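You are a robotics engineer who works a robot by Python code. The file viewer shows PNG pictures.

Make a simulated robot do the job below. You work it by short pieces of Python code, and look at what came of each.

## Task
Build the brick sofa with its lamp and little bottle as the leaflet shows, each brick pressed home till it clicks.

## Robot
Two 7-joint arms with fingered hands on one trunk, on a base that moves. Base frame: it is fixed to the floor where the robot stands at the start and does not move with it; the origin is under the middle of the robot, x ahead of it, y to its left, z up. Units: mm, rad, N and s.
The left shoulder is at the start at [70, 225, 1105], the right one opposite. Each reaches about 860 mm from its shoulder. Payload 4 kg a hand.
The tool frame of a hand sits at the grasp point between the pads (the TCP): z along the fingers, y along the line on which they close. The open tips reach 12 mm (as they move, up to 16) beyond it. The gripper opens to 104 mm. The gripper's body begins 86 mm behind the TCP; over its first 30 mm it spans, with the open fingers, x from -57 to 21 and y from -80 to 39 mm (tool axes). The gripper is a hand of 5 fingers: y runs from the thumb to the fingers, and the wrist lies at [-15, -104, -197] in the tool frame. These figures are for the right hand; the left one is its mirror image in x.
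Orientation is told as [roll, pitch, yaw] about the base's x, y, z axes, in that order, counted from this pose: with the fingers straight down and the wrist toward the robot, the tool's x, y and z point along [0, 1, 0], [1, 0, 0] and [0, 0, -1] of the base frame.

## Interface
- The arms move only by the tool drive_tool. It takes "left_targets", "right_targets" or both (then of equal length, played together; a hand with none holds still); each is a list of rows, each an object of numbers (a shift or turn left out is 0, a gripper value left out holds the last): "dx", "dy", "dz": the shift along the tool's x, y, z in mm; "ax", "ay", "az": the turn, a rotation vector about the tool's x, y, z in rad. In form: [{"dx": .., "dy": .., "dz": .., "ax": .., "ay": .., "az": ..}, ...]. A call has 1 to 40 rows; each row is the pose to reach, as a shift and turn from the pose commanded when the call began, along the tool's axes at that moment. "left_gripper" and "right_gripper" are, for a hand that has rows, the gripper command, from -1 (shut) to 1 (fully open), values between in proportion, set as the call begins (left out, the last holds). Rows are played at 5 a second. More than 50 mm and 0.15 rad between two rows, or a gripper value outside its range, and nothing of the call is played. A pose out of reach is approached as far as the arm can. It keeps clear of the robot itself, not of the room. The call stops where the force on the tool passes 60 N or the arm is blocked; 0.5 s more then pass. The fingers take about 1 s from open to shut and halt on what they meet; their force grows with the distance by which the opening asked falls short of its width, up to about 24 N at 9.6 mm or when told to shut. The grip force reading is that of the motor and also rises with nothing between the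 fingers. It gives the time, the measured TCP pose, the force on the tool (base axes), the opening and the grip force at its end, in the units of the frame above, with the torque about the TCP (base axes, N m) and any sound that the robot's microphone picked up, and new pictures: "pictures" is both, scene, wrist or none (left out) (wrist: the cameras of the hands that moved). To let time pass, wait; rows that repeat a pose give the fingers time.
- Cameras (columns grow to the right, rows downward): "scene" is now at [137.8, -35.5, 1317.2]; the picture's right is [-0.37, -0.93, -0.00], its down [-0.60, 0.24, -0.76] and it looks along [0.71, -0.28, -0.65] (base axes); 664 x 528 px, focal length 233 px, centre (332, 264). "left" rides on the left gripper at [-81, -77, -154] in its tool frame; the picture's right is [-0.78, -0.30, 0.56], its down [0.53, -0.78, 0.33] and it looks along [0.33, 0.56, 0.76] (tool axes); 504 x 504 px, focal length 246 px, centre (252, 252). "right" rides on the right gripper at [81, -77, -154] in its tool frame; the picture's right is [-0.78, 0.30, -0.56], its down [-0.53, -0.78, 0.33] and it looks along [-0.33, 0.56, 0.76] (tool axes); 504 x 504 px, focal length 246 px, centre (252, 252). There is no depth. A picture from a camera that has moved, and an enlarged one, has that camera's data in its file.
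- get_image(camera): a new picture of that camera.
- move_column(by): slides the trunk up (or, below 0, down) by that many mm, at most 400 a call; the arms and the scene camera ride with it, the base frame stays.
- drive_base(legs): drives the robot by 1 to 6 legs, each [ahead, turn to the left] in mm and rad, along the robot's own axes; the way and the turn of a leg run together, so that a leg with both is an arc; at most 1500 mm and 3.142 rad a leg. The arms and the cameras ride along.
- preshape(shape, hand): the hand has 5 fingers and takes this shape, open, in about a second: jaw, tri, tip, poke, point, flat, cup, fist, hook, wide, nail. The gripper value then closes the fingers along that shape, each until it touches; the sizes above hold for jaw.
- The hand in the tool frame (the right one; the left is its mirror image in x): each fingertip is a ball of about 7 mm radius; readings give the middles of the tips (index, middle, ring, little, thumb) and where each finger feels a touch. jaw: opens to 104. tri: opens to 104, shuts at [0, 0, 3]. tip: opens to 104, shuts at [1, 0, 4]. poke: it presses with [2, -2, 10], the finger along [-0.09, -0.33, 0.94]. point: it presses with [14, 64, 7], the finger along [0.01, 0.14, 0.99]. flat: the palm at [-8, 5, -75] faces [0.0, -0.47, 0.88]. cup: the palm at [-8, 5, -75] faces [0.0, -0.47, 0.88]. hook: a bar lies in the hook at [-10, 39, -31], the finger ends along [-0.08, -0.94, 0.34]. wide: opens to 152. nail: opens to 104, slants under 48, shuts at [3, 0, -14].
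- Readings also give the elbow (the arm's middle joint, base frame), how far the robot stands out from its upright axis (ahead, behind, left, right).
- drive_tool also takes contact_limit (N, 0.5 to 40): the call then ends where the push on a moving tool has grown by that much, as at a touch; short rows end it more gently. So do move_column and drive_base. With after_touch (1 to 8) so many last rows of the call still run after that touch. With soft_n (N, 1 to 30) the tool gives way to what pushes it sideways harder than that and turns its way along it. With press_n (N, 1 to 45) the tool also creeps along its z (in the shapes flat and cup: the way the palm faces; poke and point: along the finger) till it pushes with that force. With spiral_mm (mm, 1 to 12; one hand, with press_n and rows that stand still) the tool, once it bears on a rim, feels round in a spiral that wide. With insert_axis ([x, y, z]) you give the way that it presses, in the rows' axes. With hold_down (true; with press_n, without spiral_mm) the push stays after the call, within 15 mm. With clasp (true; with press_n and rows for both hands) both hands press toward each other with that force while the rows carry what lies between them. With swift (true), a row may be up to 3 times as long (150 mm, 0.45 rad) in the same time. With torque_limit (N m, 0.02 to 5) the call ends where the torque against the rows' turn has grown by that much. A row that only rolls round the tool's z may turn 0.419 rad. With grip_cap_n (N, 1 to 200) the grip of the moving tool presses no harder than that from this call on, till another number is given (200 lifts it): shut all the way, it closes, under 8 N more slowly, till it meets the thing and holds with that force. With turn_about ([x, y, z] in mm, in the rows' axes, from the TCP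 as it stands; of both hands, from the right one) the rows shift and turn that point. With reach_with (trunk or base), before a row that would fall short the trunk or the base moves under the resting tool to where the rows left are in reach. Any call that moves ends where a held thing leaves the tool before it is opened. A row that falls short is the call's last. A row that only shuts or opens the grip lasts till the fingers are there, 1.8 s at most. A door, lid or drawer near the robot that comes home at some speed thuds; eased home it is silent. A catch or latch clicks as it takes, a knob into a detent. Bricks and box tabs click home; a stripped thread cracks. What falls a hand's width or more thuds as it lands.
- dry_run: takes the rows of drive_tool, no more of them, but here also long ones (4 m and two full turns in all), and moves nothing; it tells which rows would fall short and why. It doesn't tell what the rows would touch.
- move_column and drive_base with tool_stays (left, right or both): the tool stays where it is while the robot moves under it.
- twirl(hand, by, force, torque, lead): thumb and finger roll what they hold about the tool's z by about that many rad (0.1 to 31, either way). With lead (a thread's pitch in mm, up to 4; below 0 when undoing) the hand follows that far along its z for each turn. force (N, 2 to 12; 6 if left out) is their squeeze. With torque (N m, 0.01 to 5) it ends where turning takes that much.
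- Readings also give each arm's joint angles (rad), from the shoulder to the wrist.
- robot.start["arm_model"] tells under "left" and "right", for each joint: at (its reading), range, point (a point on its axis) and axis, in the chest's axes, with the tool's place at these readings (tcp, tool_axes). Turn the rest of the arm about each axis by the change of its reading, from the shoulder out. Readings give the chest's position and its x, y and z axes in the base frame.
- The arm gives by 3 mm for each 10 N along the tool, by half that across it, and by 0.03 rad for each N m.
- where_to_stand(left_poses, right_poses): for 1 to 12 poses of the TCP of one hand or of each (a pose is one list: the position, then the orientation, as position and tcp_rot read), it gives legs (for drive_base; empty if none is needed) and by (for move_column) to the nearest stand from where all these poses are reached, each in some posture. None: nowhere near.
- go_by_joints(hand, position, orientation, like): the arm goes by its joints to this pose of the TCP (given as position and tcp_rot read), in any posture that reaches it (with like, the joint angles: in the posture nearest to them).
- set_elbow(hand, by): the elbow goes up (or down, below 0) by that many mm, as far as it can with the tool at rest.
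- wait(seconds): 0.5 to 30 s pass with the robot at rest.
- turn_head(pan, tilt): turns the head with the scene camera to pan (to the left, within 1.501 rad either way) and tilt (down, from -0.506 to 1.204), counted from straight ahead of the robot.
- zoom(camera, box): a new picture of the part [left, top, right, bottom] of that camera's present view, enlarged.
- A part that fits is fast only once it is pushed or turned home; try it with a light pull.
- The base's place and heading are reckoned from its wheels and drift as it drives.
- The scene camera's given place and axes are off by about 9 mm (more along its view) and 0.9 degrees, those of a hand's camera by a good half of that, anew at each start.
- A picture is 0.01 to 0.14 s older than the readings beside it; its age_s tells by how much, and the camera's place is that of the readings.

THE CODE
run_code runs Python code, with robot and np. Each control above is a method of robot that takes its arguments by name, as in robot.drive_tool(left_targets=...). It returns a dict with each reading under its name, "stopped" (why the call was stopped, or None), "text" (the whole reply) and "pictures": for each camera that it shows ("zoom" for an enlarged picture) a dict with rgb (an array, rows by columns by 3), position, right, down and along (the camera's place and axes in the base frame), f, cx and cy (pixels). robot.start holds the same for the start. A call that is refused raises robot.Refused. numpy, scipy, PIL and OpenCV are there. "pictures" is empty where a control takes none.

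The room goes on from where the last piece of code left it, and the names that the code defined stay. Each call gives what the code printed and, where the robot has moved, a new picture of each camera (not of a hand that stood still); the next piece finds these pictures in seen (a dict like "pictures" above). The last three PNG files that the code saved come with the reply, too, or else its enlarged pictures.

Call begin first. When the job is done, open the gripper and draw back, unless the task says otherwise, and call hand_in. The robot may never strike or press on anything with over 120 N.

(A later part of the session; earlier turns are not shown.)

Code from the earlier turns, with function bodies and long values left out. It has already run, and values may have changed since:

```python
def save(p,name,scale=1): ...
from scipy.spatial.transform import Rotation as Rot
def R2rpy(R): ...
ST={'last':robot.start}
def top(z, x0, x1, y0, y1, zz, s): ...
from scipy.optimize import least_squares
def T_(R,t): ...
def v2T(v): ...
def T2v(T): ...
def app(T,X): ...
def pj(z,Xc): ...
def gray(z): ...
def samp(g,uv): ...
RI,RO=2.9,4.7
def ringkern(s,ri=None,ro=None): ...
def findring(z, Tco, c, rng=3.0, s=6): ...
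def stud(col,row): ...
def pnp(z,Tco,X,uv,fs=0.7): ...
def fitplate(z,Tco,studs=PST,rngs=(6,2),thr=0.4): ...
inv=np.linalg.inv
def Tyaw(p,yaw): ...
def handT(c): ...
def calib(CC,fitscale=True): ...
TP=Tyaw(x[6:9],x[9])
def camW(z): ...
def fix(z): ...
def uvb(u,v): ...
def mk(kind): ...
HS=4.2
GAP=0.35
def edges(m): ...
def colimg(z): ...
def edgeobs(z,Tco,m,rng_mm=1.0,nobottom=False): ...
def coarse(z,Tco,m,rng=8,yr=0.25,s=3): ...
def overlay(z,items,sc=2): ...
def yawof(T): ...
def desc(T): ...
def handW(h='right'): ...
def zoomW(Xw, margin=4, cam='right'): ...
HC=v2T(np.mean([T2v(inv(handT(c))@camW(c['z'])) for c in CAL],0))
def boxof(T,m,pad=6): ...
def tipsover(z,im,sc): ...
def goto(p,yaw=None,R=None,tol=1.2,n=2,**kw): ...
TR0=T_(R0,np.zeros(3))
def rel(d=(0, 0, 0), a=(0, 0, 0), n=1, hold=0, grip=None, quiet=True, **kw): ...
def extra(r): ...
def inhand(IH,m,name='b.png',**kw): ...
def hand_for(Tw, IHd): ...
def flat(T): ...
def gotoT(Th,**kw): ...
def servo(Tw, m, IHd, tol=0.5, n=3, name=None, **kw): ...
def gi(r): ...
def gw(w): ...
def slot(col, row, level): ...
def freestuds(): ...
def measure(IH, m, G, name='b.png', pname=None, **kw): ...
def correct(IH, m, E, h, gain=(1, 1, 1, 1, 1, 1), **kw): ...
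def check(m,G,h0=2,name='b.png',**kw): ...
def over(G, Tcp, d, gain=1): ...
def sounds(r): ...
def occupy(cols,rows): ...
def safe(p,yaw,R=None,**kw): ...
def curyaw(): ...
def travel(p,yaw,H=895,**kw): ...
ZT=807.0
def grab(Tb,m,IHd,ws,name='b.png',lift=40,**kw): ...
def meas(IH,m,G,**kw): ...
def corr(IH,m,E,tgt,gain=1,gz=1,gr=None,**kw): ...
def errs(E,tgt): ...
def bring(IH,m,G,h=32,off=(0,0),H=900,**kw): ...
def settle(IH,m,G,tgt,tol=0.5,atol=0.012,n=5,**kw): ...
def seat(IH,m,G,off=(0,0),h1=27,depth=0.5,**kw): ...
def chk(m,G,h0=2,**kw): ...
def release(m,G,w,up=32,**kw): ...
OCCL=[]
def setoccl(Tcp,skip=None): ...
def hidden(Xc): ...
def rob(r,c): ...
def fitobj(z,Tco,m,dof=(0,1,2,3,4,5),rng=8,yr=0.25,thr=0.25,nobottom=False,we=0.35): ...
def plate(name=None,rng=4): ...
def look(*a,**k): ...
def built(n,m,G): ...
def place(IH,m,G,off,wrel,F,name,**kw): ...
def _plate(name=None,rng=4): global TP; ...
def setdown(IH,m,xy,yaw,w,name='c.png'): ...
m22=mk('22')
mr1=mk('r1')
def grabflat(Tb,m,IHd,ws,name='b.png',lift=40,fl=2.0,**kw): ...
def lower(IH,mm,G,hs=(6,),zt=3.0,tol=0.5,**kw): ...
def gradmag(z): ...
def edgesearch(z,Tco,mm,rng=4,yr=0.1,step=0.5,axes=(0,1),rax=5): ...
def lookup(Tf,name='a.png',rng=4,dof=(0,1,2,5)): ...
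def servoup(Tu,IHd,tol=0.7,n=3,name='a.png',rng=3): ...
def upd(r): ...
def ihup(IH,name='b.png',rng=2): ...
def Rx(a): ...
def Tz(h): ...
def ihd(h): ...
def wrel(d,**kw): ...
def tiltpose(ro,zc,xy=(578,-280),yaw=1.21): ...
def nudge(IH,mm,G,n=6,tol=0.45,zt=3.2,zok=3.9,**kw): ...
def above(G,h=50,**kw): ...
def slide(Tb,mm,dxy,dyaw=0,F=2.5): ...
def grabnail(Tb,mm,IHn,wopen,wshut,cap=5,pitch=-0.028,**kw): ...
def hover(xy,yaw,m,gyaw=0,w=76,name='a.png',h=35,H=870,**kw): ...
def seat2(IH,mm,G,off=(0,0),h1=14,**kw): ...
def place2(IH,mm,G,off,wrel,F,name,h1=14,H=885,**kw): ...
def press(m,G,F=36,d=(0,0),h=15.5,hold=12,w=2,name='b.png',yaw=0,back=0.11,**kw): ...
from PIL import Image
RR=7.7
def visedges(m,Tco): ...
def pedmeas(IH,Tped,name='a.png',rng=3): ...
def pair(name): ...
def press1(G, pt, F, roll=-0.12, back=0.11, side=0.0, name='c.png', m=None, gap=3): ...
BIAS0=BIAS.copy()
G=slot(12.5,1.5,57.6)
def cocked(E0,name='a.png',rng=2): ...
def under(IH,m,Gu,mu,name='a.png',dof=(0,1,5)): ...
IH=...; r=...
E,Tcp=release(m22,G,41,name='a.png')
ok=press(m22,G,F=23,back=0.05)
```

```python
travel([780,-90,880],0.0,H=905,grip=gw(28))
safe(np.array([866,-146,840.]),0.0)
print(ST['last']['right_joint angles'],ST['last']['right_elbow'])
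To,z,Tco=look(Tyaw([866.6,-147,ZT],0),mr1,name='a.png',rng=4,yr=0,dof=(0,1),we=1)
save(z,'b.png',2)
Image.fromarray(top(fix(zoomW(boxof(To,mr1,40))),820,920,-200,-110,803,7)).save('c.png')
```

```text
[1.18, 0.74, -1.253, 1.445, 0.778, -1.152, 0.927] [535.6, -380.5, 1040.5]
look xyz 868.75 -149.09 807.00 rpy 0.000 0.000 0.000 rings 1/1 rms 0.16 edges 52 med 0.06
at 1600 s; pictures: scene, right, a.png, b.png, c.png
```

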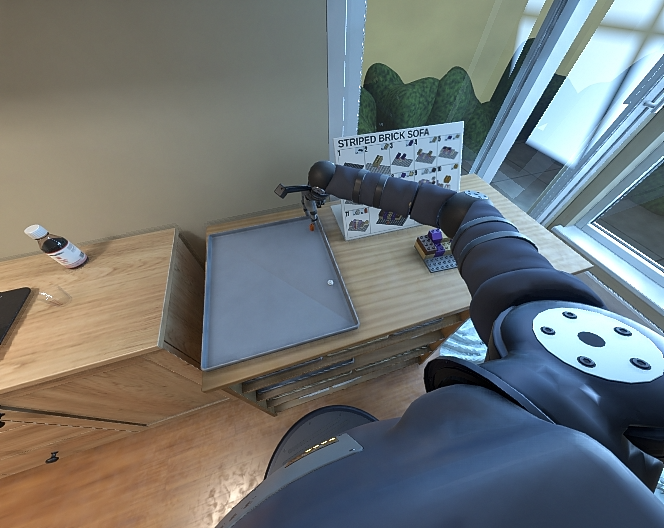

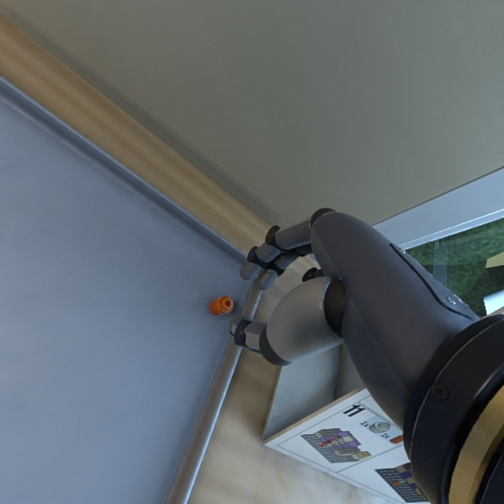

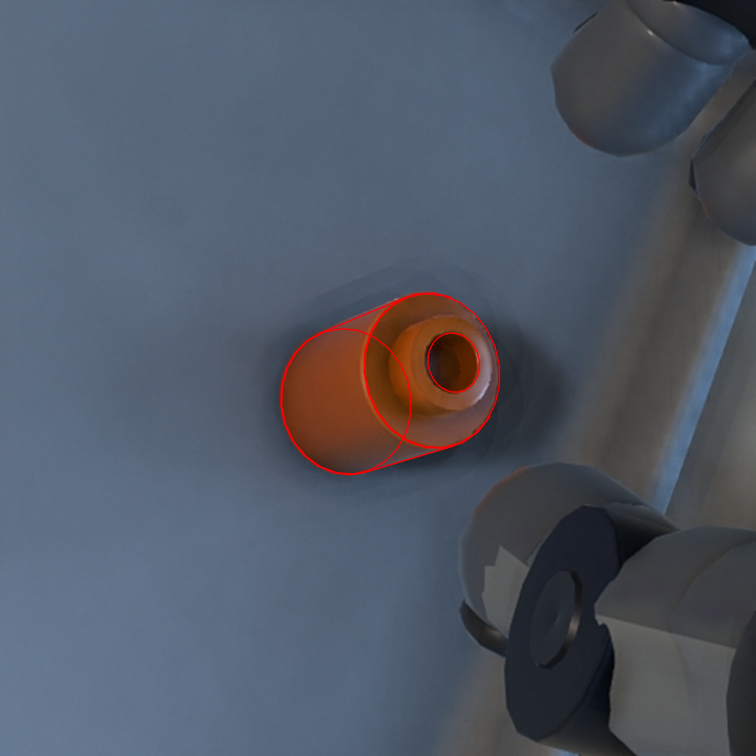

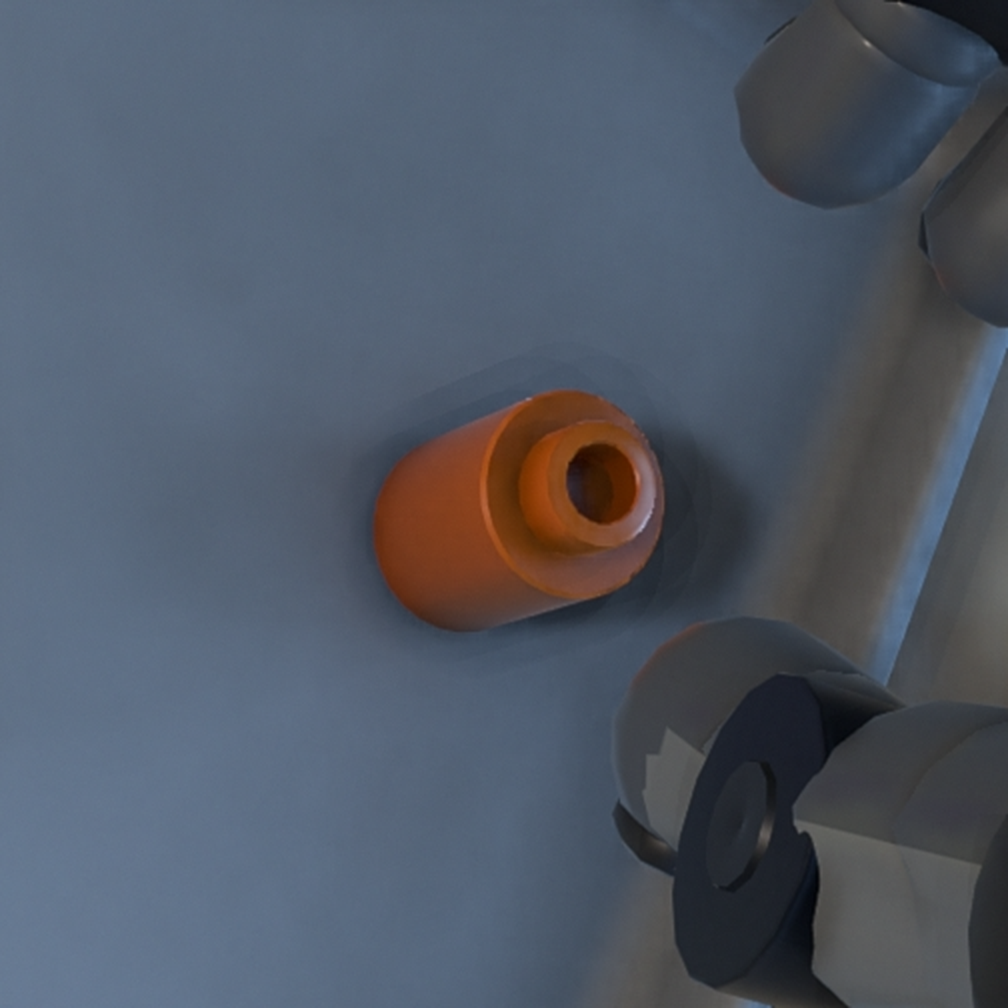

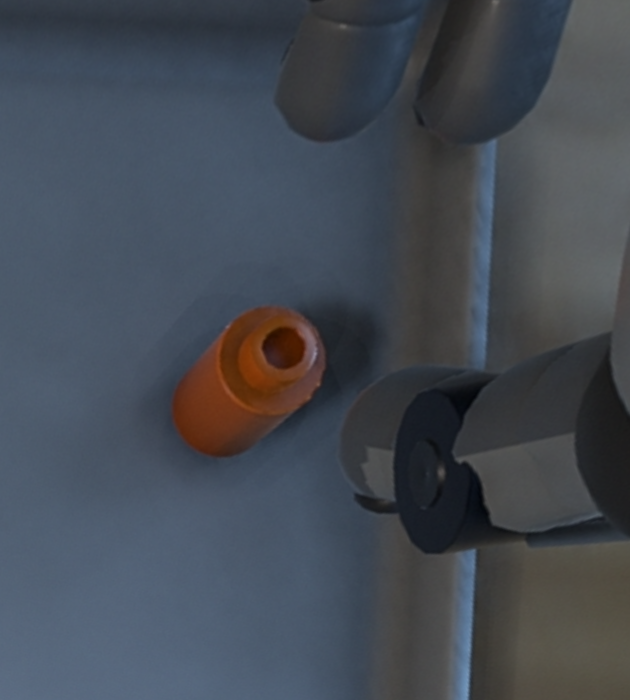

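```python
def rfit(z,Tco,m,dof,rng=3,n=4):
    # round part: edges only, with the stud's inner and outer circles
    if rng: Tco=coarse(z,Tco,m,rng,0)
    T0=Tco.copy(); dof=list(dof)
    for er in (1.0,0.7,0.45,0.4)[-n:]:
        cam=inv(Tco)[:3,3]; a0=np.arctan2(cam[1],cam[0]); da=np.arccos(min(1,RR/np.hypot(*cam[:2]))); X=[];D=[]
        def arc(r,h,A):
            for a in A: X.append([r*np.cos(a),r*np.sin(a),h]); D.append([-np.sin(a),np.cos(a),0])
        arc(RI,0,np.linspace(0,2*np.pi,20,endpoint=False)); arc(RR,-HS,a0+np.linspace(-2.3,2.3,34)); arc(RR,-HS-m['H'],a0+np.linspace(-da,da,24))
        for s in(-1,1):
            for h in np.linspace(-HS-1,-HS-m['H']+1,int(m['H']/1.5)): X.append([RR*np.cos(a0+s*da),RR*np.sin(a0+s*da),h]); D.append([0,0,1])
        X=np.array(X);D=np.array(D,float); Xc=app(Tco,X); u=pj(z,Xc); d=pj(z,app(Tco,X+D*.1))-u; d/=np.linalg.norm(d,axis=1)[:,None]; nr=np.c_[-d[:,1],d[:,0]]
        k=Tco[2,3]/z['f']; ss=np.arange(-max(3,er/k),max(3,er/k)+.01,.5); Gd=0
        for ch in colimg(z):
            pr=np.mean([samp(ch,u[:,None]+ss[None,:,None]*nr[:,None]+q*d[:,None]) for q in(-1.5,0,1.5)],0); Gd=Gd+np.gradient(pr,axis=1)**2
        Gd=np.nan_to_num(np.sqrt(Gd)); j=np.clip(Gd.argmax(1),1,len(ss)-2); ii=np.arange(len(j))
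        ok=(j>1)&(j<len(ss)-2)&(Gd[ii,j]>0.012)
        o=ss[j]+.25*(Gd[ii,j-1]-Gd[ii,j+1])/(Gd[ii,j-1]-2*Gd[ii,j]+Gd[ii,j+1]-1e-9); U=(u+o[:,None]*nr)[ok]; N=nr[ok]; X=X[ok]
        def T(v):
            w=np.zeros(6);w[dof]=v;return Tco@v2T(w)
        res=lambda v:((pj(z,app(T(v),X))-U)*N).sum(1)*k
        s=least_squares(lambda v:np.r_[rob(res(v),0.1),T2v(inv(T0)@T(v))*np.array([.01,.01,.01,.3,.3,.3])],np.zeros(len(dof)),x_scale=np.array([1,1,1,.03,.03,.03])[dof])
        b=res(s.x); Tco=T(s.x)
    return Tco,'pts %d med %.3f'%((np.abs(b)<.2).sum(),np.median(np.abs(b)))
for RR in (7.6,7.7,7.8,7.9):
    for dof in [(0,1,2),(0,1,2,3,4)]:
        T,info=rfit(z,Tco,mr1,dof,rng=0); print(RR,desc(camW(z)@T),info)
RR=7.7; print(GAP,RI,RO,HS)
```

```text
7.6 xyz 868.39 -148.70 807.72 rpy 0.000 0.000 0.000 pts 84 med 0.096
7.6 xyz 867.15 -147.40 810.38 rpy -0.018 -0.021 0.000 pts 89 med 0.046
7.7 xyz 869.11 -149.43 805.87 rpy 0.000 0.000 0.000 pts 84 med 0.080
7.7 xyz 868.06 -148.34 808.19 rpy -0.013 -0.017 0.000 pts 89 med 0.041
7.8 xyz 869.82 -150.17 804.05 rpy 0.000 0.000 0.000 pts 84 med 0.063
7.8 xyz 869.05 -149.39 805.73 rpy -0.008 -0.013 0.000 pts 89 med 0.035
7.9 xyz 870.52 -150.88 802.28 rpy 0.000 0.000 0.000 pts 89 med 0.061
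7.9 xyz 870.13 -150.56 803.03 rpy -0.001 -0.009 -0.000 pts 88 med 0.037
0.35 2.9 4.7 4.2
at 1600 s; pictures: none, as the robot has not moved
```

```python
RR=7.78
def rlook(T,m,name='a.png',dof=(0,1),rng=3):
    upd(robot.wait(seconds=0.5)); z=zoomW(boxof(T,m,6)); Tco,info=rfit(z,inv(camW(z))@T,m,dof,rng); Tw=camW(z)@Tco; IH=TR0@HC@Tco
    print('rlook',desc(Tw),'| IH',desc(IH),info)
    if name: Image.fromarray(tipsover(z,overlay(z,[(Tco,m,(255,0,0))],1.5),1.5)).save(name)
    return Tw,IH
def rin(IH,m,name='b.png',dof=(0,1,2,3,4),rng=3):
    z=zoomW(boxof(handW()@inv(TR0)@IH,m,6)); Tco,info=rfit(z,inv(HC)@inv(TR0)@IH,m,dof,rng); IH=TR0@HC@Tco
    print('rin',desc(IH),info)
    if name: Image.fromarray(overlay(z,[(Tco,m,(255,0,0))],1.5)).save(name)
    return IH
To=Tyaw([868.7,-149.0,806.6],0)
for h in (-16,-16,-4,7.5,7.5):
    To,IH=rlook(To,mr1); d=IH[:3,3]-[1.3,0,h]
    if np.abs(d).max()<0.8: continue
    r=rel(d*(1 if np.abs(d).max()>2 else 0.7),n=max(1,int(abs(d[2])/4)),contact_limit=1.5); assert not r['stopped']
To,IH=rlook(To,mr1)
```

```text
rlook xyz 869.02 -149.29 806.60 rpy 0.000 0.000 0.000 | IH xyz 1.86 1.29 -34.27 rpy -0.000 0.006 0.003 pts 82 med 0.119
rlook xyz 866.64 -148.17 806.60 rpy 0.000 0.000 -0.000 | IH xyz -1.46 -2.59 -14.60 rpy -0.000 0.005 0.005 pts 68 med 0.108
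rlook xyz 868.81 -149.05 806.60 rpy 0.000 0.000 -0.000 | IH xyz 1.07 -0.05 -16.72 rpy 0.001 0.006 0.003 pts 89 med 0.101
rlook xyz 868.07 -146.85 806.60 rpy 0.000 -0.000 0.000 | IH xyz 1.18 0.53 -1.18 rpy 0.000 0.005 0.001 pts 70 med 0.029
rlook xyz 867.46 -149.67 806.60 rpy 0.000 -0.000 0.000 | IH xyz 2.98 -0.75 8.03 rpy 0.000 0.004 0.005 pts 75 med 0.049
rlook xyz 867.47 -148.22 806.60 rpy 0.000 -0.000 0.000 | IH xyz 1.13 0.85 6.84 rpy -0.001 0.006 0.003 pts 71 med 0.036
at 1608 s; pictures: scene, right, a.png
```

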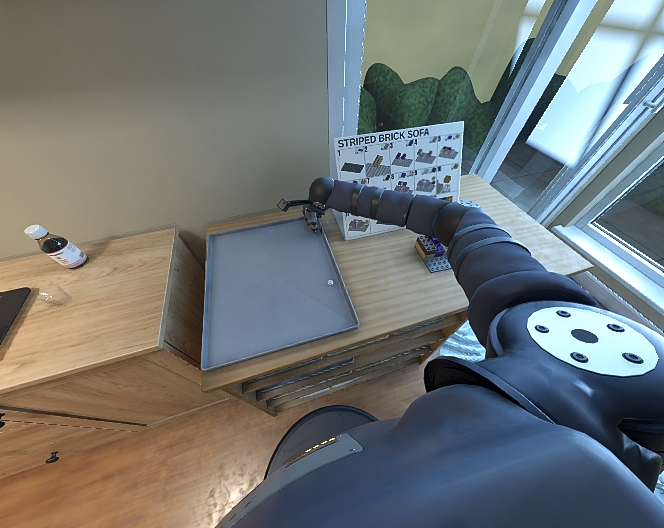

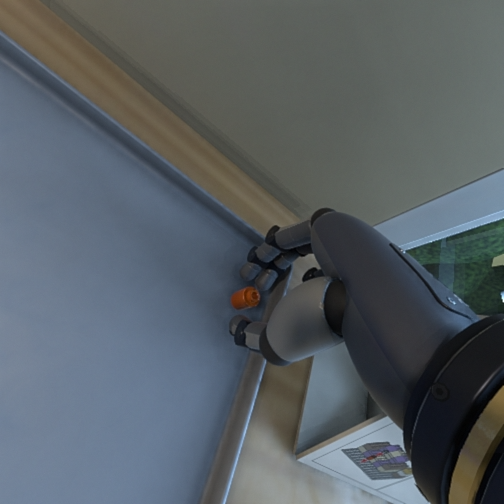

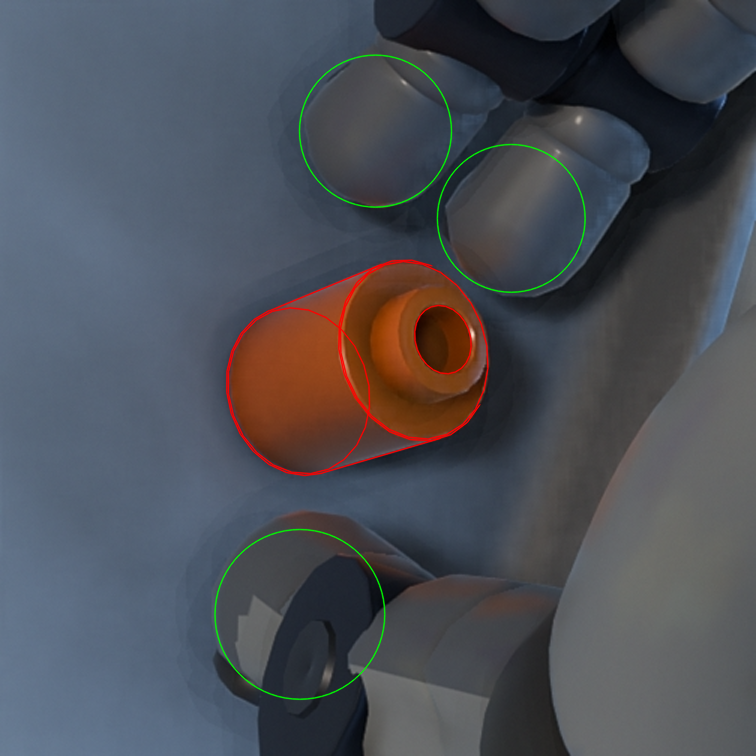

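```python
r=rel((0,0.7,-1.3),(0,-0.03,0),n=2)
To,IH=rlook(To,mr1,name=None)
for w in (18,13): r=rel(grip=gw(w),hold=3); gi(r)
IH=rin(IH,mr1,'a.png')
r=rel(grip=gw(7),hold=4,grip_cap_n=8); gi(r)
IH=rin(IH,mr1,'b.png')
```

```text
rlook xyz 868.25 -148.30 806.60 rpy 0.000 -0.000 0.000 | IH xyz 2.48 -0.73 5.80 rpy -0.007 0.033 0.002 pts 80 med 0.112
w 15.8 g 0.2 F [0.3, 0.5, 0.6] tips [[9.0, 15.8, 4.9], [-9.2, 15.6, 4.1], [0.2, -16.6, 2.6]] touch None None
w 10.7 g 0.0 F [-0.2, 0.0, -1.0] tips [[8.6, 14.2, 4.5], [-8.7, 14.3, 4.2], [0.3, -14.2, 2.6]] touch None None
rin xyz 1.87 -0.00 7.22 rpy -0.026 0.008 0.003 pts 75 med 0.026
w 10.1 g 7.6 F [-0.8, -0.2, -1.1] tips [[9.0, 10.3, 3.0], [-8.1, 12.5, 2.6], [-0.5, -10.7, 3.0]] touch [[4.7, 6.9, 3.0], [-4.3, 8.6, 2.6], None, None, [0.1, -6.3, 3.2]] None
rin xyz 2.58 -0.61 7.43 rpy -0.016 0.009 0.003 pts 65 med 0.043
at 1613 s; pictures: scene, right, a.png, b.png
```

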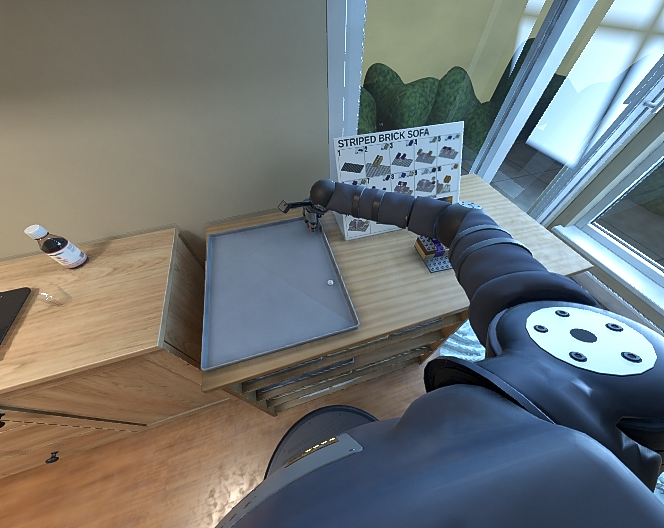

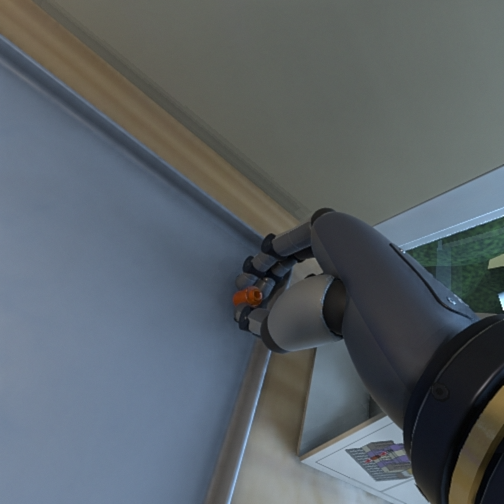

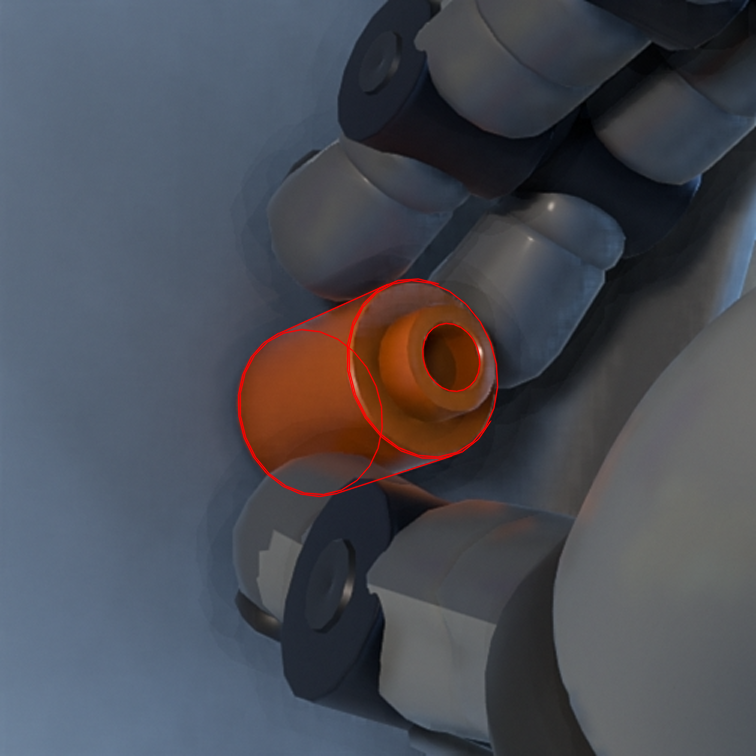

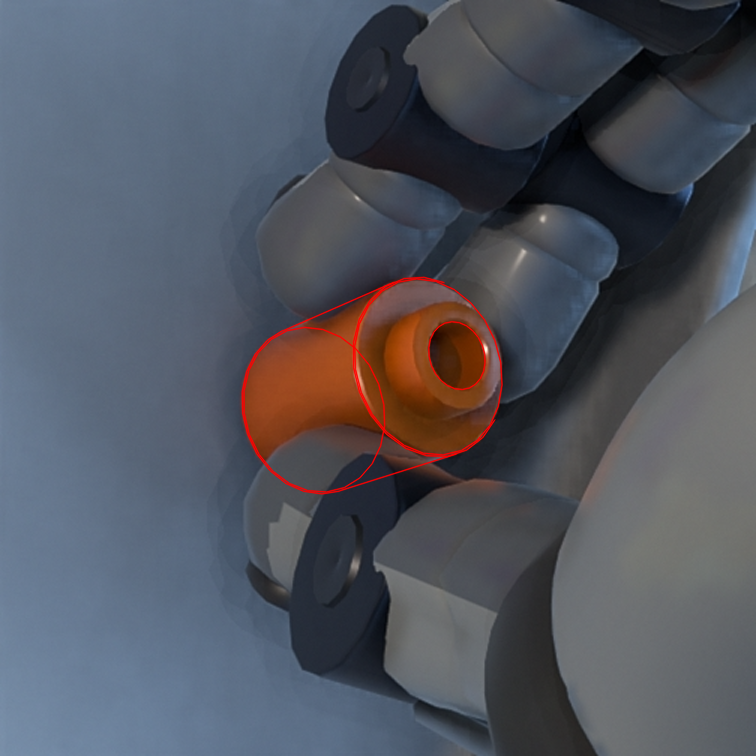

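```python
r=rel((0,0,6),n=3); gi(r); IH=rin(IH,mr1,None)
r=rel((-10,10,35),n=4); gi(r); sounds(r); IH=rin(IH,mr1,None)
safe(np.array([760,-90,880.]),-0.02)
G=slot(6,7,19.2)
RB=T_(Rot.from_euler('xyz',[0.012,0.02,0]).as_matrix(),[0,0,0])
def rmeas(IH,m,G,name='b.png',dof=(0,1,2,3,4),rng=2):
    upd(robot.wait(seconds=0.5)); Tcp,n,e=plate()
    z=zoomW(boxof(handW()@inv(TR0)@IH,m,8)); Tco,info=rfit(z,inv(HC)@inv(TR0)@IH,m,dof,rng); IH=TR0@HC@Tco
    Bm=Tz(-HS-m['H']); E=inv(G@Bm)@inv(Tcp)@Tco@Bm
    v=Rot.from_matrix(E[:3,:3]).as_euler('xyz'); dz=Tyaw([0,0,0],-v[2]); E=E@dz; IH=IH@dz
    print('err',desc(E),'| IH',desc(IH),info,'| plate',n,round(e,2))
    if name: Image.fromarray(overlay(z,[(Tco,m,(255,0,0)),(Tcp@G,dict(m,studs=[]),(0,255,0))],1.5)).save(name)
    return IH,E,Tcp
Th=hand_for(TP@G@Tz(35),IH); travel(Th[:3,3],R2rpy(Th[:3,:3])[2],H=890)
IH,E,Tcp=rmeas(IH,mr1,G)
print(ST['last']['right_joint angles'],ST['last']['right_elbow'])
```

```text
w 10.1 g 7.1 F [0.5, -0.1, 0.1] tips [[9.0, 10.3, 3.0], [-9.4, 11.8, 3.1], [-0.5, -10.7, 3.0]] touch [[5.3, 7.0, 2.5], [-4.9, 8.7, 3.0], None, None, [0.4, -6.5, 3.0]] None
rin xyz 3.38 -1.80 5.66 rpy -0.002 0.011 0.003 pts 65 med 0.050
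w 10.1 g 7.4 F [-0.5, 0.0, 0.3] tips [[9.0, 10.3, 3.0], [-9.4, 11.8, 3.1], [-0.5, -10.7, 3.0]] touch [[5.1, 6.5, 3.3], [-4.9, 8.5, 3.6], None, None, [-0.3, -6.0, 4.1]] None
rin xyz 2.77 -0.95 7.04 rpy -0.020 0.010 0.003 pts 63 med 0.041
err xyz -0.15 0.05 32.52 rpy 0.011 0.026 -0.000 | IH xyz 3.92 -2.40 4.94 rpy 0.009 0.029 0.001 pts 62 med 0.043 | plate 19 0.06
[0.909, 2.035, -1.524, 1.998, 1.222, -0.346, 0.553] [215.3, -527.0, 1212.2]
at 1622 s; pictures: scene, right, b.png
```

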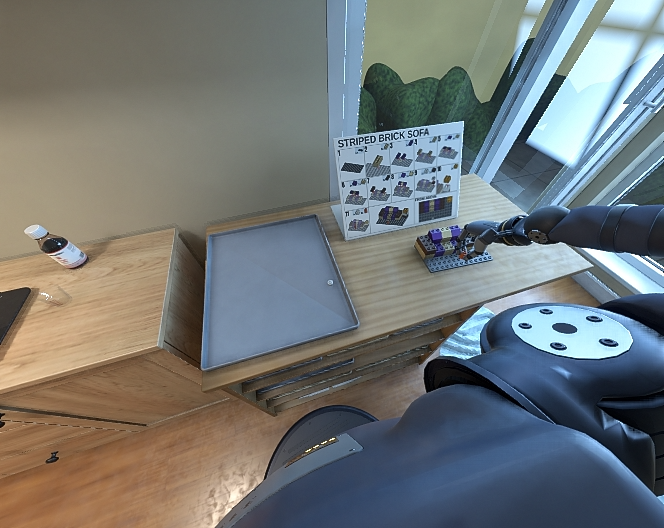

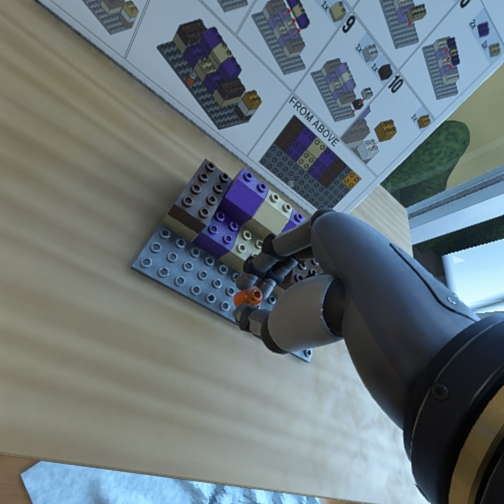

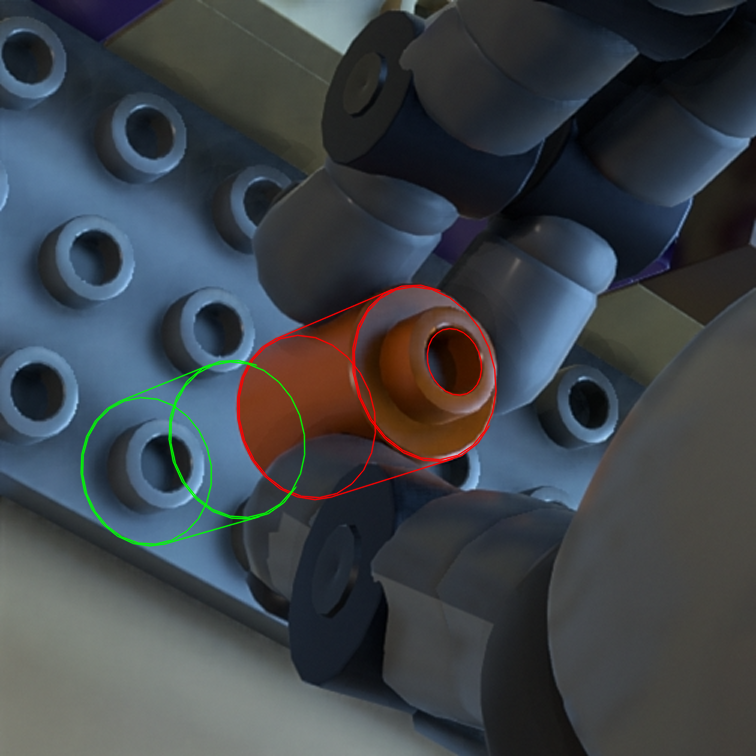

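```python
def setdepth(IH,zz):
    c=(TR0@HC)[:3,3]; T=IH.copy(); T[:3,3]=c+(IH[:3,3]-c)*(zz-c[2])/(IH[2,3]-c[2]); return T
D4=(0,1,3,4)
IH=setdepth(IH,7.5)
def rsettle(IH,m,G,tgt,tol=0.45,n=5,dof=D4,gr=0.4,**kw):
    for i in range(n):
        IH,E,Tcp=rmeas(IH,m,G,dof=dof,**kw); e=errs(E,tgt)
        if e[0]<tol and e[1]<1.5: break
        if i==n-1: break
        r=corr(IH,m,E,tgt,gain=1 if e[0]>2 else 0.6,gz=0.85,gr=gr if e[2]>0.03 else 0,contact_limit=2)
        if r['stopped']: print('touch')
    return IH,E
IH,E=rsettle(IH,mr1,G,[0,0,14],tol=0.9,n=3)
IH,E=rsettle(IH,mr1,G,[0,0,7],tol=0.4,n=6)
```

```text
err xyz -1.23 1.06 35.18 rpy -0.005 0.019 -0.000 | IH xyz 2.67 -0.98 7.50 rpy -0.007 0.022 0.001 pts 63 med 0.090 | plate 19 0.06
err xyz -0.67 1.96 17.29 rpy -0.008 0.012 0.000 | IH xyz 2.56 -0.77 7.50 rpy -0.009 0.016 0.001 pts 66 med 0.101 | plate 16 0.09
err xyz 0.26 0.41 14.47 rpy -0.006 0.015 -0.000 | IH xyz 2.56 -0.78 7.50 rpy -0.008 0.019 0.000 pts 67 med 0.111 | plate 17 0.07
err xyz 0.29 0.34 14.58 rpy -0.005 0.015 0.000 | IH xyz 2.54 -0.79 7.50 rpy -0.006 0.019 0.001 pts 70 med 0.115 | plate 18 0.09
err xyz 0.04 -0.38 8.13 rpy -0.028 -0.007 0.000 | IH xyz 2.38 -0.14 7.50 rpy -0.030 -0.002 0.001 pts 59 med 0.047 | plate 17 0.1
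at 1627 s; pictures: scene, right, b.png
```

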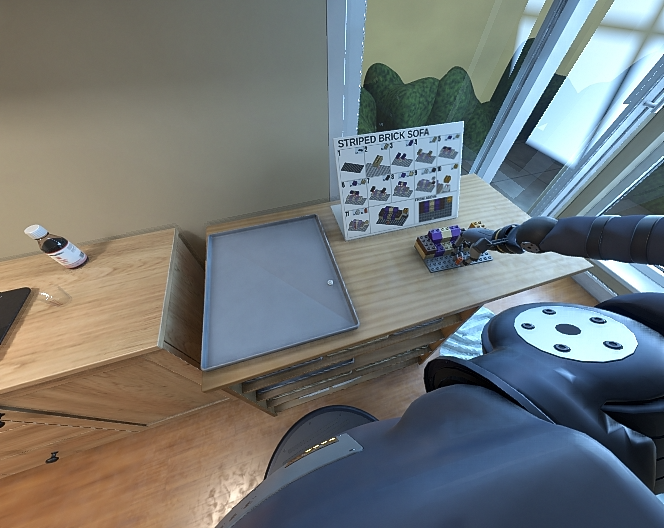

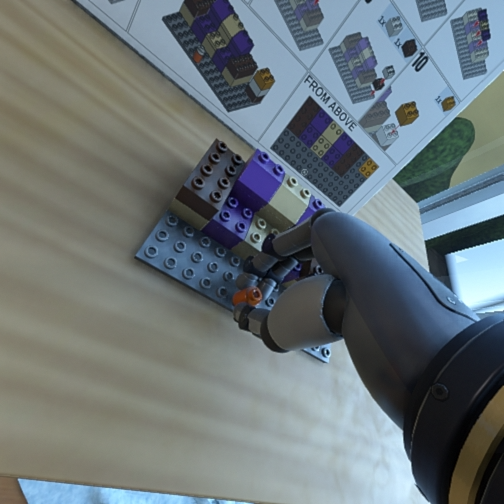

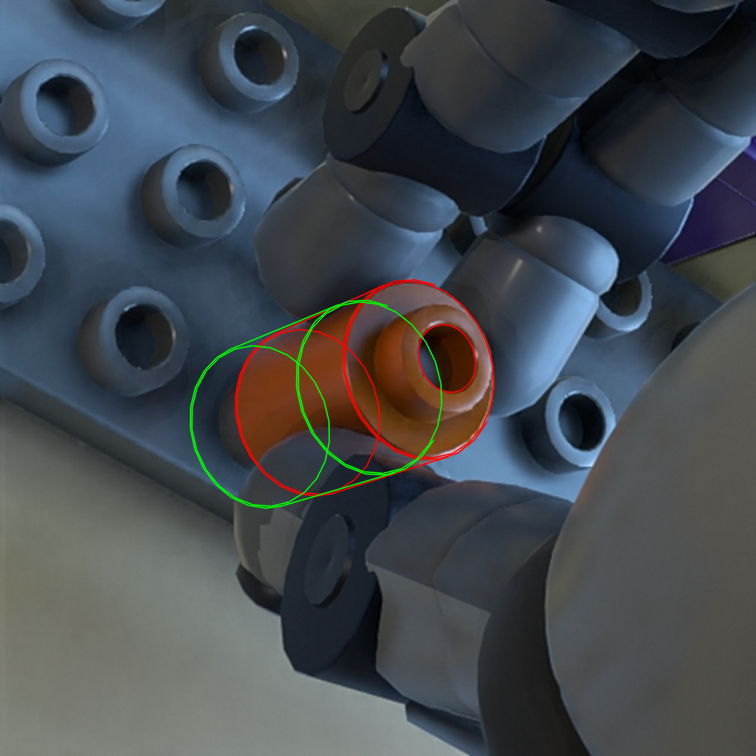

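```python
r=rel((0,0.25,-6),n=12,contact_limit=1.5); gi(r); sounds(r)
IH,E,Tcp=rmeas(IH,mr1,G,dof=D4); print(ST['last']['right_mean force'])
_=rmeas(IH,mr1,G,name=None)
```

```text
right p [572.6, -514.3, 803.8] rpy [0.001, 0.0, -0.104] F [-0.5, -0.2, 0.2] w 10.1 g 5.4 stop stopped in row 12 (right hand): the force on the tool changed by as much as was asked; the commanded pose now lies on the row's line, as far along as the tool got {}
w 10.1 g 5.4 F [-0.5, -0.2, 0.2] tips [[9.0, 10.3, 3.0], [-8.7, 12.2, 2.8], [0.1, -12.3, 3.1]] touch [[5.2, 8.4, 3.2], [-5.6, 7.7, 3.2], None, None, [0.1, -5.3, 3.4]] stopped in row 12 (right hand): the force on the tool changed by as much as was asked; the commanded pose now lies on the row's line, as far along as the tool got
err xyz 0.32 -0.16 2.94 rpy -0.028 -0.005 0.000 | IH xyz 2.40 -0.37 7.51 rpy -0.029 0.000 0.001 pts 64 med 0.050 | plate 18 0.11
[-0.39, -0.12, 0.77]
err xyz 1.78 -1.49 -0.38 rpy -0.005 0.011 0.000 | IH xyz 4.15 -2.24 4.20 rpy -0.006 0.015 0.001 pts 67 med 0.058 | plate 17 0.16
at 1631 s; pictures: scene, right, b.png
```

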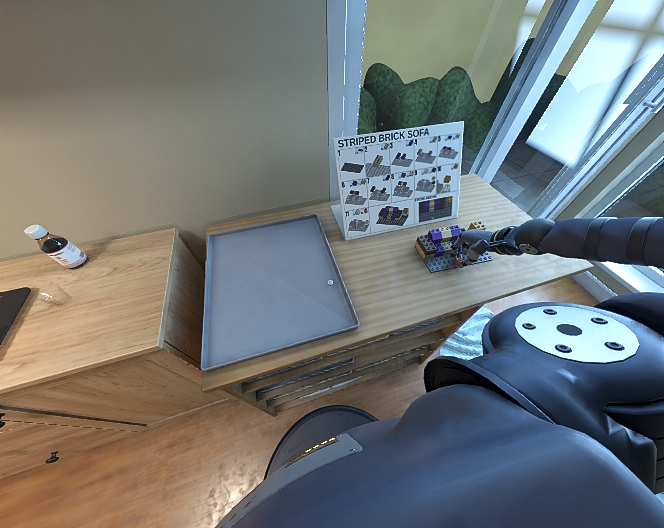

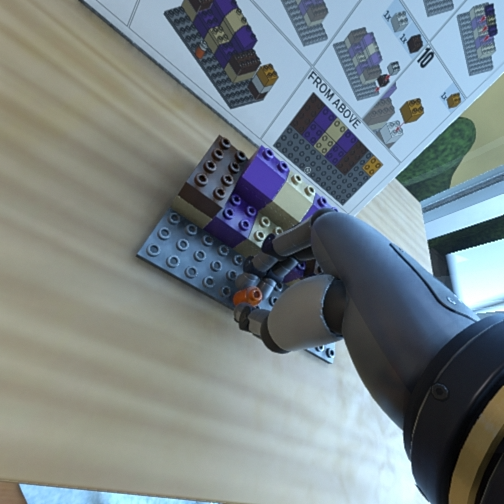

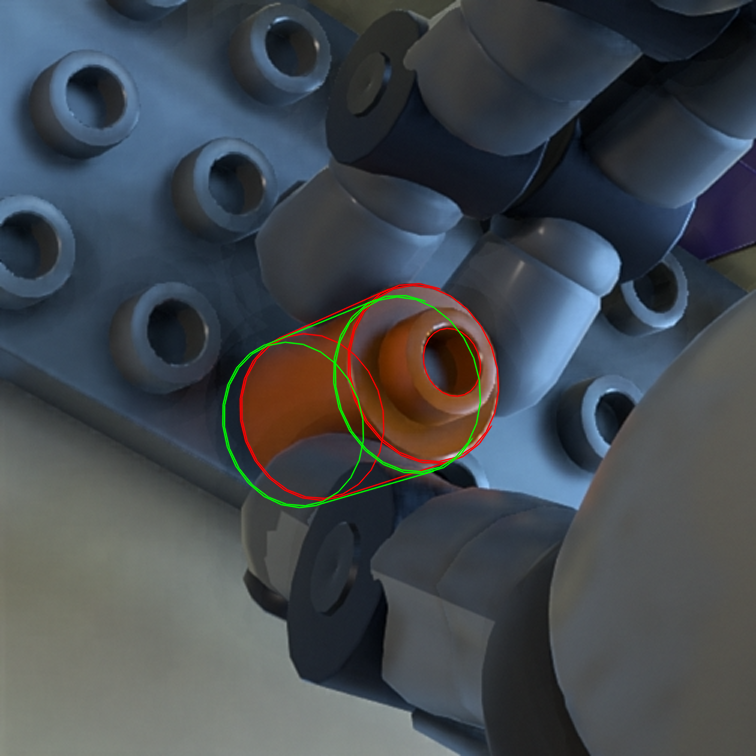

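```python
r=rel(hold=6,press_n=4); gi(r); s=sounds(r)
IH,E,Tcp=rmeas(IH,mr1,G,dof=D4); print(ST['last']['right_mean force'])
```

```text
w 8.4 g 5.5 F [-0.2, -0.3, 4.2] tips [[9.0, 10.3, 3.0], [-8.7, 12.2, 2.8], [-0.5, -10.4, 2.7]] touch [[5.8, 8.2, 4.0], [-5.7, 8.0, 3.1], None, None, [-0.5, -6.1, 2.5]] None
err xyz 0.40 -0.32 2.04 rpy -0.048 0.027 -0.000 | IH xyz 2.99 -0.27 7.50 rpy -0.050 0.036 0.000 pts 62 med 0.047 | plate 16 0.11
[-0.53, 0.8, 4.45]
at 1633 s; pictures: scene, b.png
```

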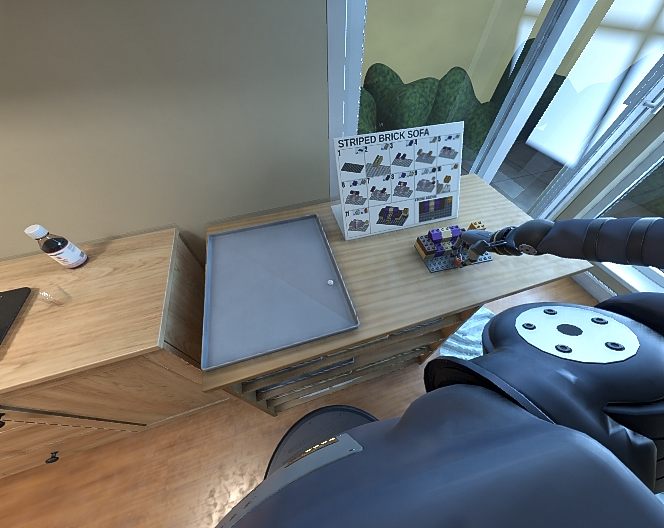

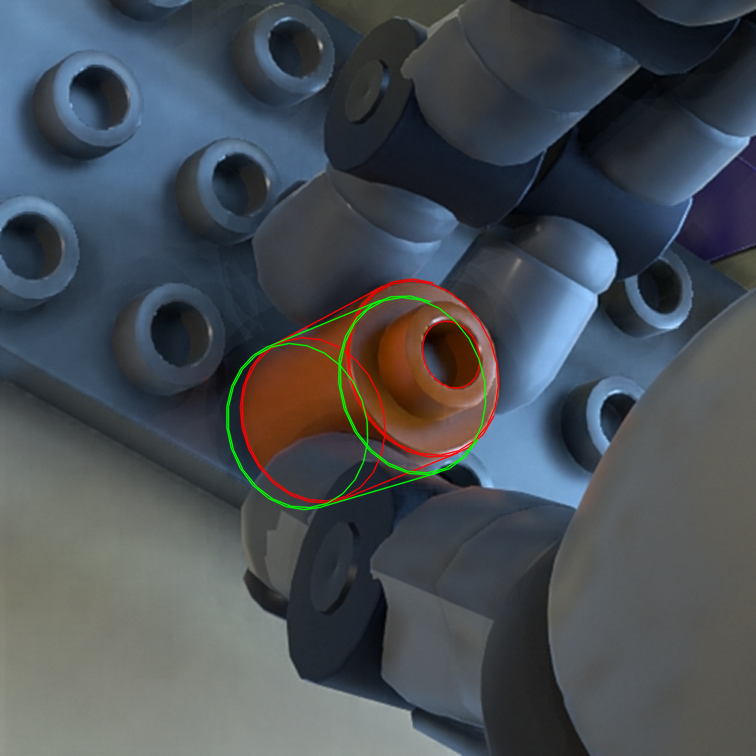

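```python
r=rel((-0.6,-0.5,0),n=2,hold=3,grip=gw(3.5),grip_cap_n=12); gi(r); s=sounds(r)
IH,E,Tcp=rmeas(IH,mr1,G,dof=D4,name='a.png')
r=rel((-0.3,0,0),n=2,hold=6,press_n=8); gi(r); s=sounds(r) or s
IH,E,Tcp=rmeas(IH,mr1,G,dof=D4); print(ST['last']['right_mean force'])
```

```text
w 10.7 g 12.3 F [1.2, -1.2, 2.9] tips [[8.8, 10.6, 3.4], [-8.0, 11.7, 3.0], [0.5, -10.3, 2.1]] touch [[5.6, 7.1, 2.9], [-5.2, 8.3, 4.5], None, None, [-0.5, -5.5, 2.1]] None
err xyz 0.49 -0.43 1.60 rpy -0.043 0.053 0.000 | IH xyz 4.00 -0.30 7.47 rpy -0.045 0.057 0.001 pts 59 med 0.042 | plate 17 0.13
w 9.9 g 11.6 F [0.2, -2.0, 8.6] tips [[9.3, 10.5, 2.9], [-9.2, 10.7, 2.7], [-0.4, -10.7, 2.1]] touch [[6.5, 7.1, 3.0], [-5.6, 8.3, 4.9], None, None, [0.4, -6.4, 1.9]] None
err xyz 0.26 -1.48 -1.48 rpy -0.038 0.031 0.000 | IH xyz 3.29 -1.54 7.57 rpy -0.039 0.041 0.001 pts 56 med 0.092 | plate 17 0.12
[-0.65, -1.77, 8.55]
at 1638 s; pictures: scene, right, a.png, b.png
```

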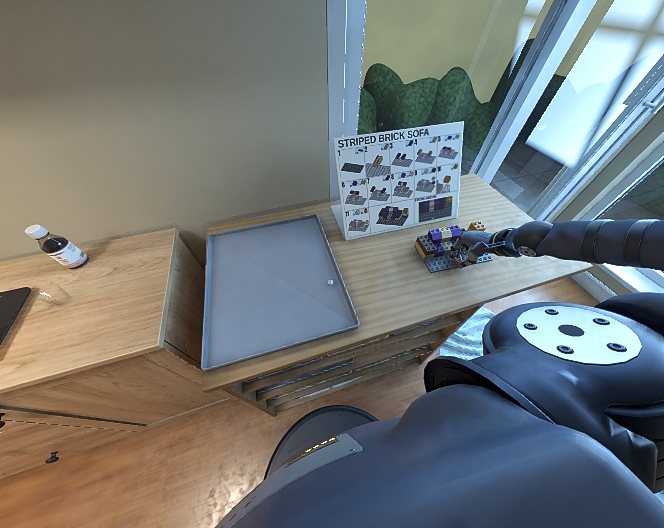

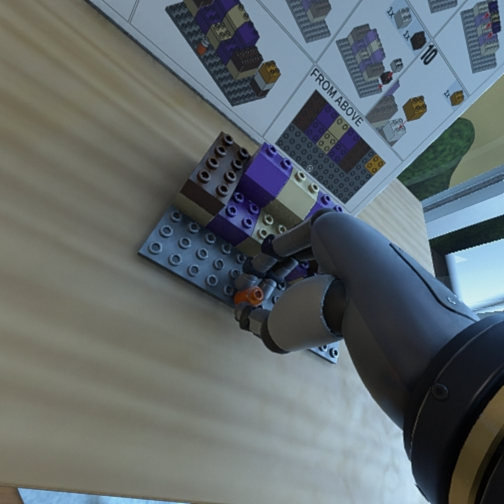

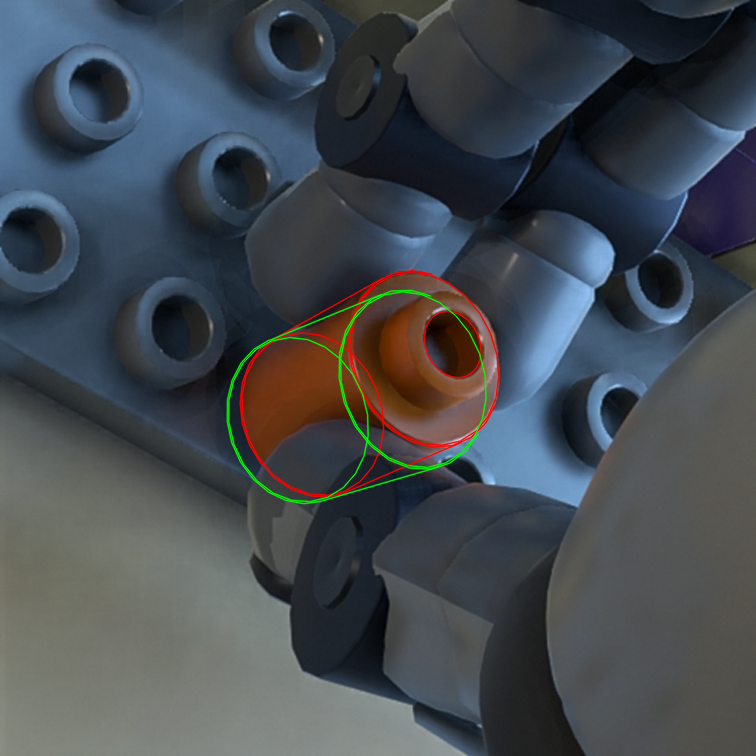

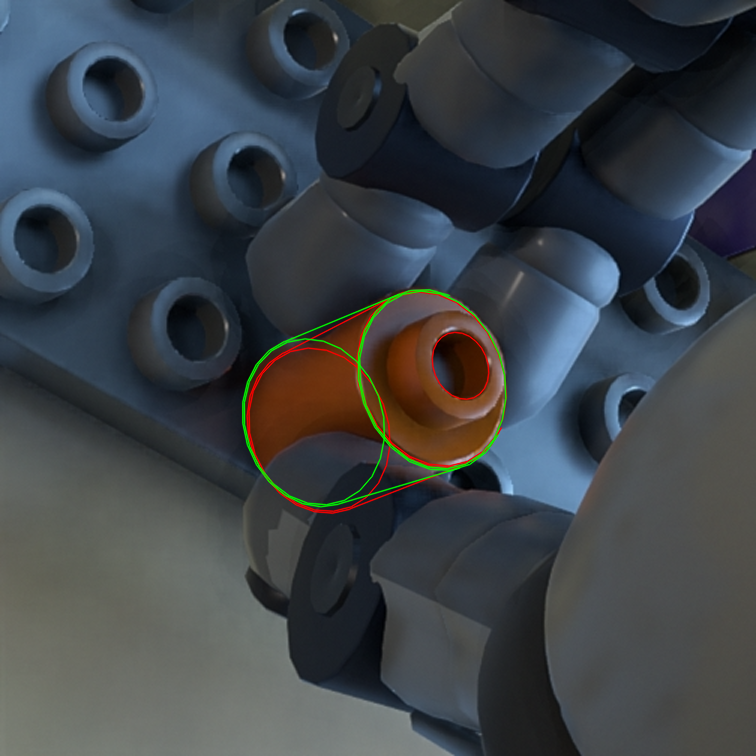

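```python
r=rel((-0.2,-0.8,0),n=2,hold=6,press_n=12); gi(r); s=sounds(r)
print(r['text'][-400:])
IH,E,Tcp=rmeas(IH,mr1,G,dof=D4); print(ST['last']['right_mean force']); sounds(ST['last'])
```

```text
w 10.0 g 12.2 F [-1.1, -0.7, 12.7] tips [[9.3, 10.5, 2.9], [-9.2, 10.7, 2.7], [-0.4, -10.7, 2.1]] touch [[5.8, 6.5, 2.7], [-5.3, 7.8, 5.4], None, None, [0.0, -6.4, 1.9]] None
0.291, 0.712]
right_elbow: [224.8, -531.0, 1189.5]
right joints allow a turn about the tool's z of: [2.618, 0.0]
trunk travel left (down, up): [-628.0, 312.0]
robot x, y, heading: [161.8, 1.9, 0.159]
stands out: [375.0, 270.0, 602.0, 641.0]
chest position: [158.7, 1.9, 1132.4]
chest axes: [[0.9872, 0.1597, 0.0009], [-0.1597, 0.9872, -0.0014], [-0.0011, 0.0012, 1.0]]
head pan, tilt: [-0.501, 0.899]
err xyz 1.28 -1.02 -2.22 rpy 0.008 -0.019 -0.000 | IH xyz 3.25 -1.95 7.58 rpy 0.007 -0.008 0.000 pts 68 med 0.080 | plate 17 0.11
[-0.93, -0.5, 12.11]
at 1640 s; pictures: scene, b.png
```

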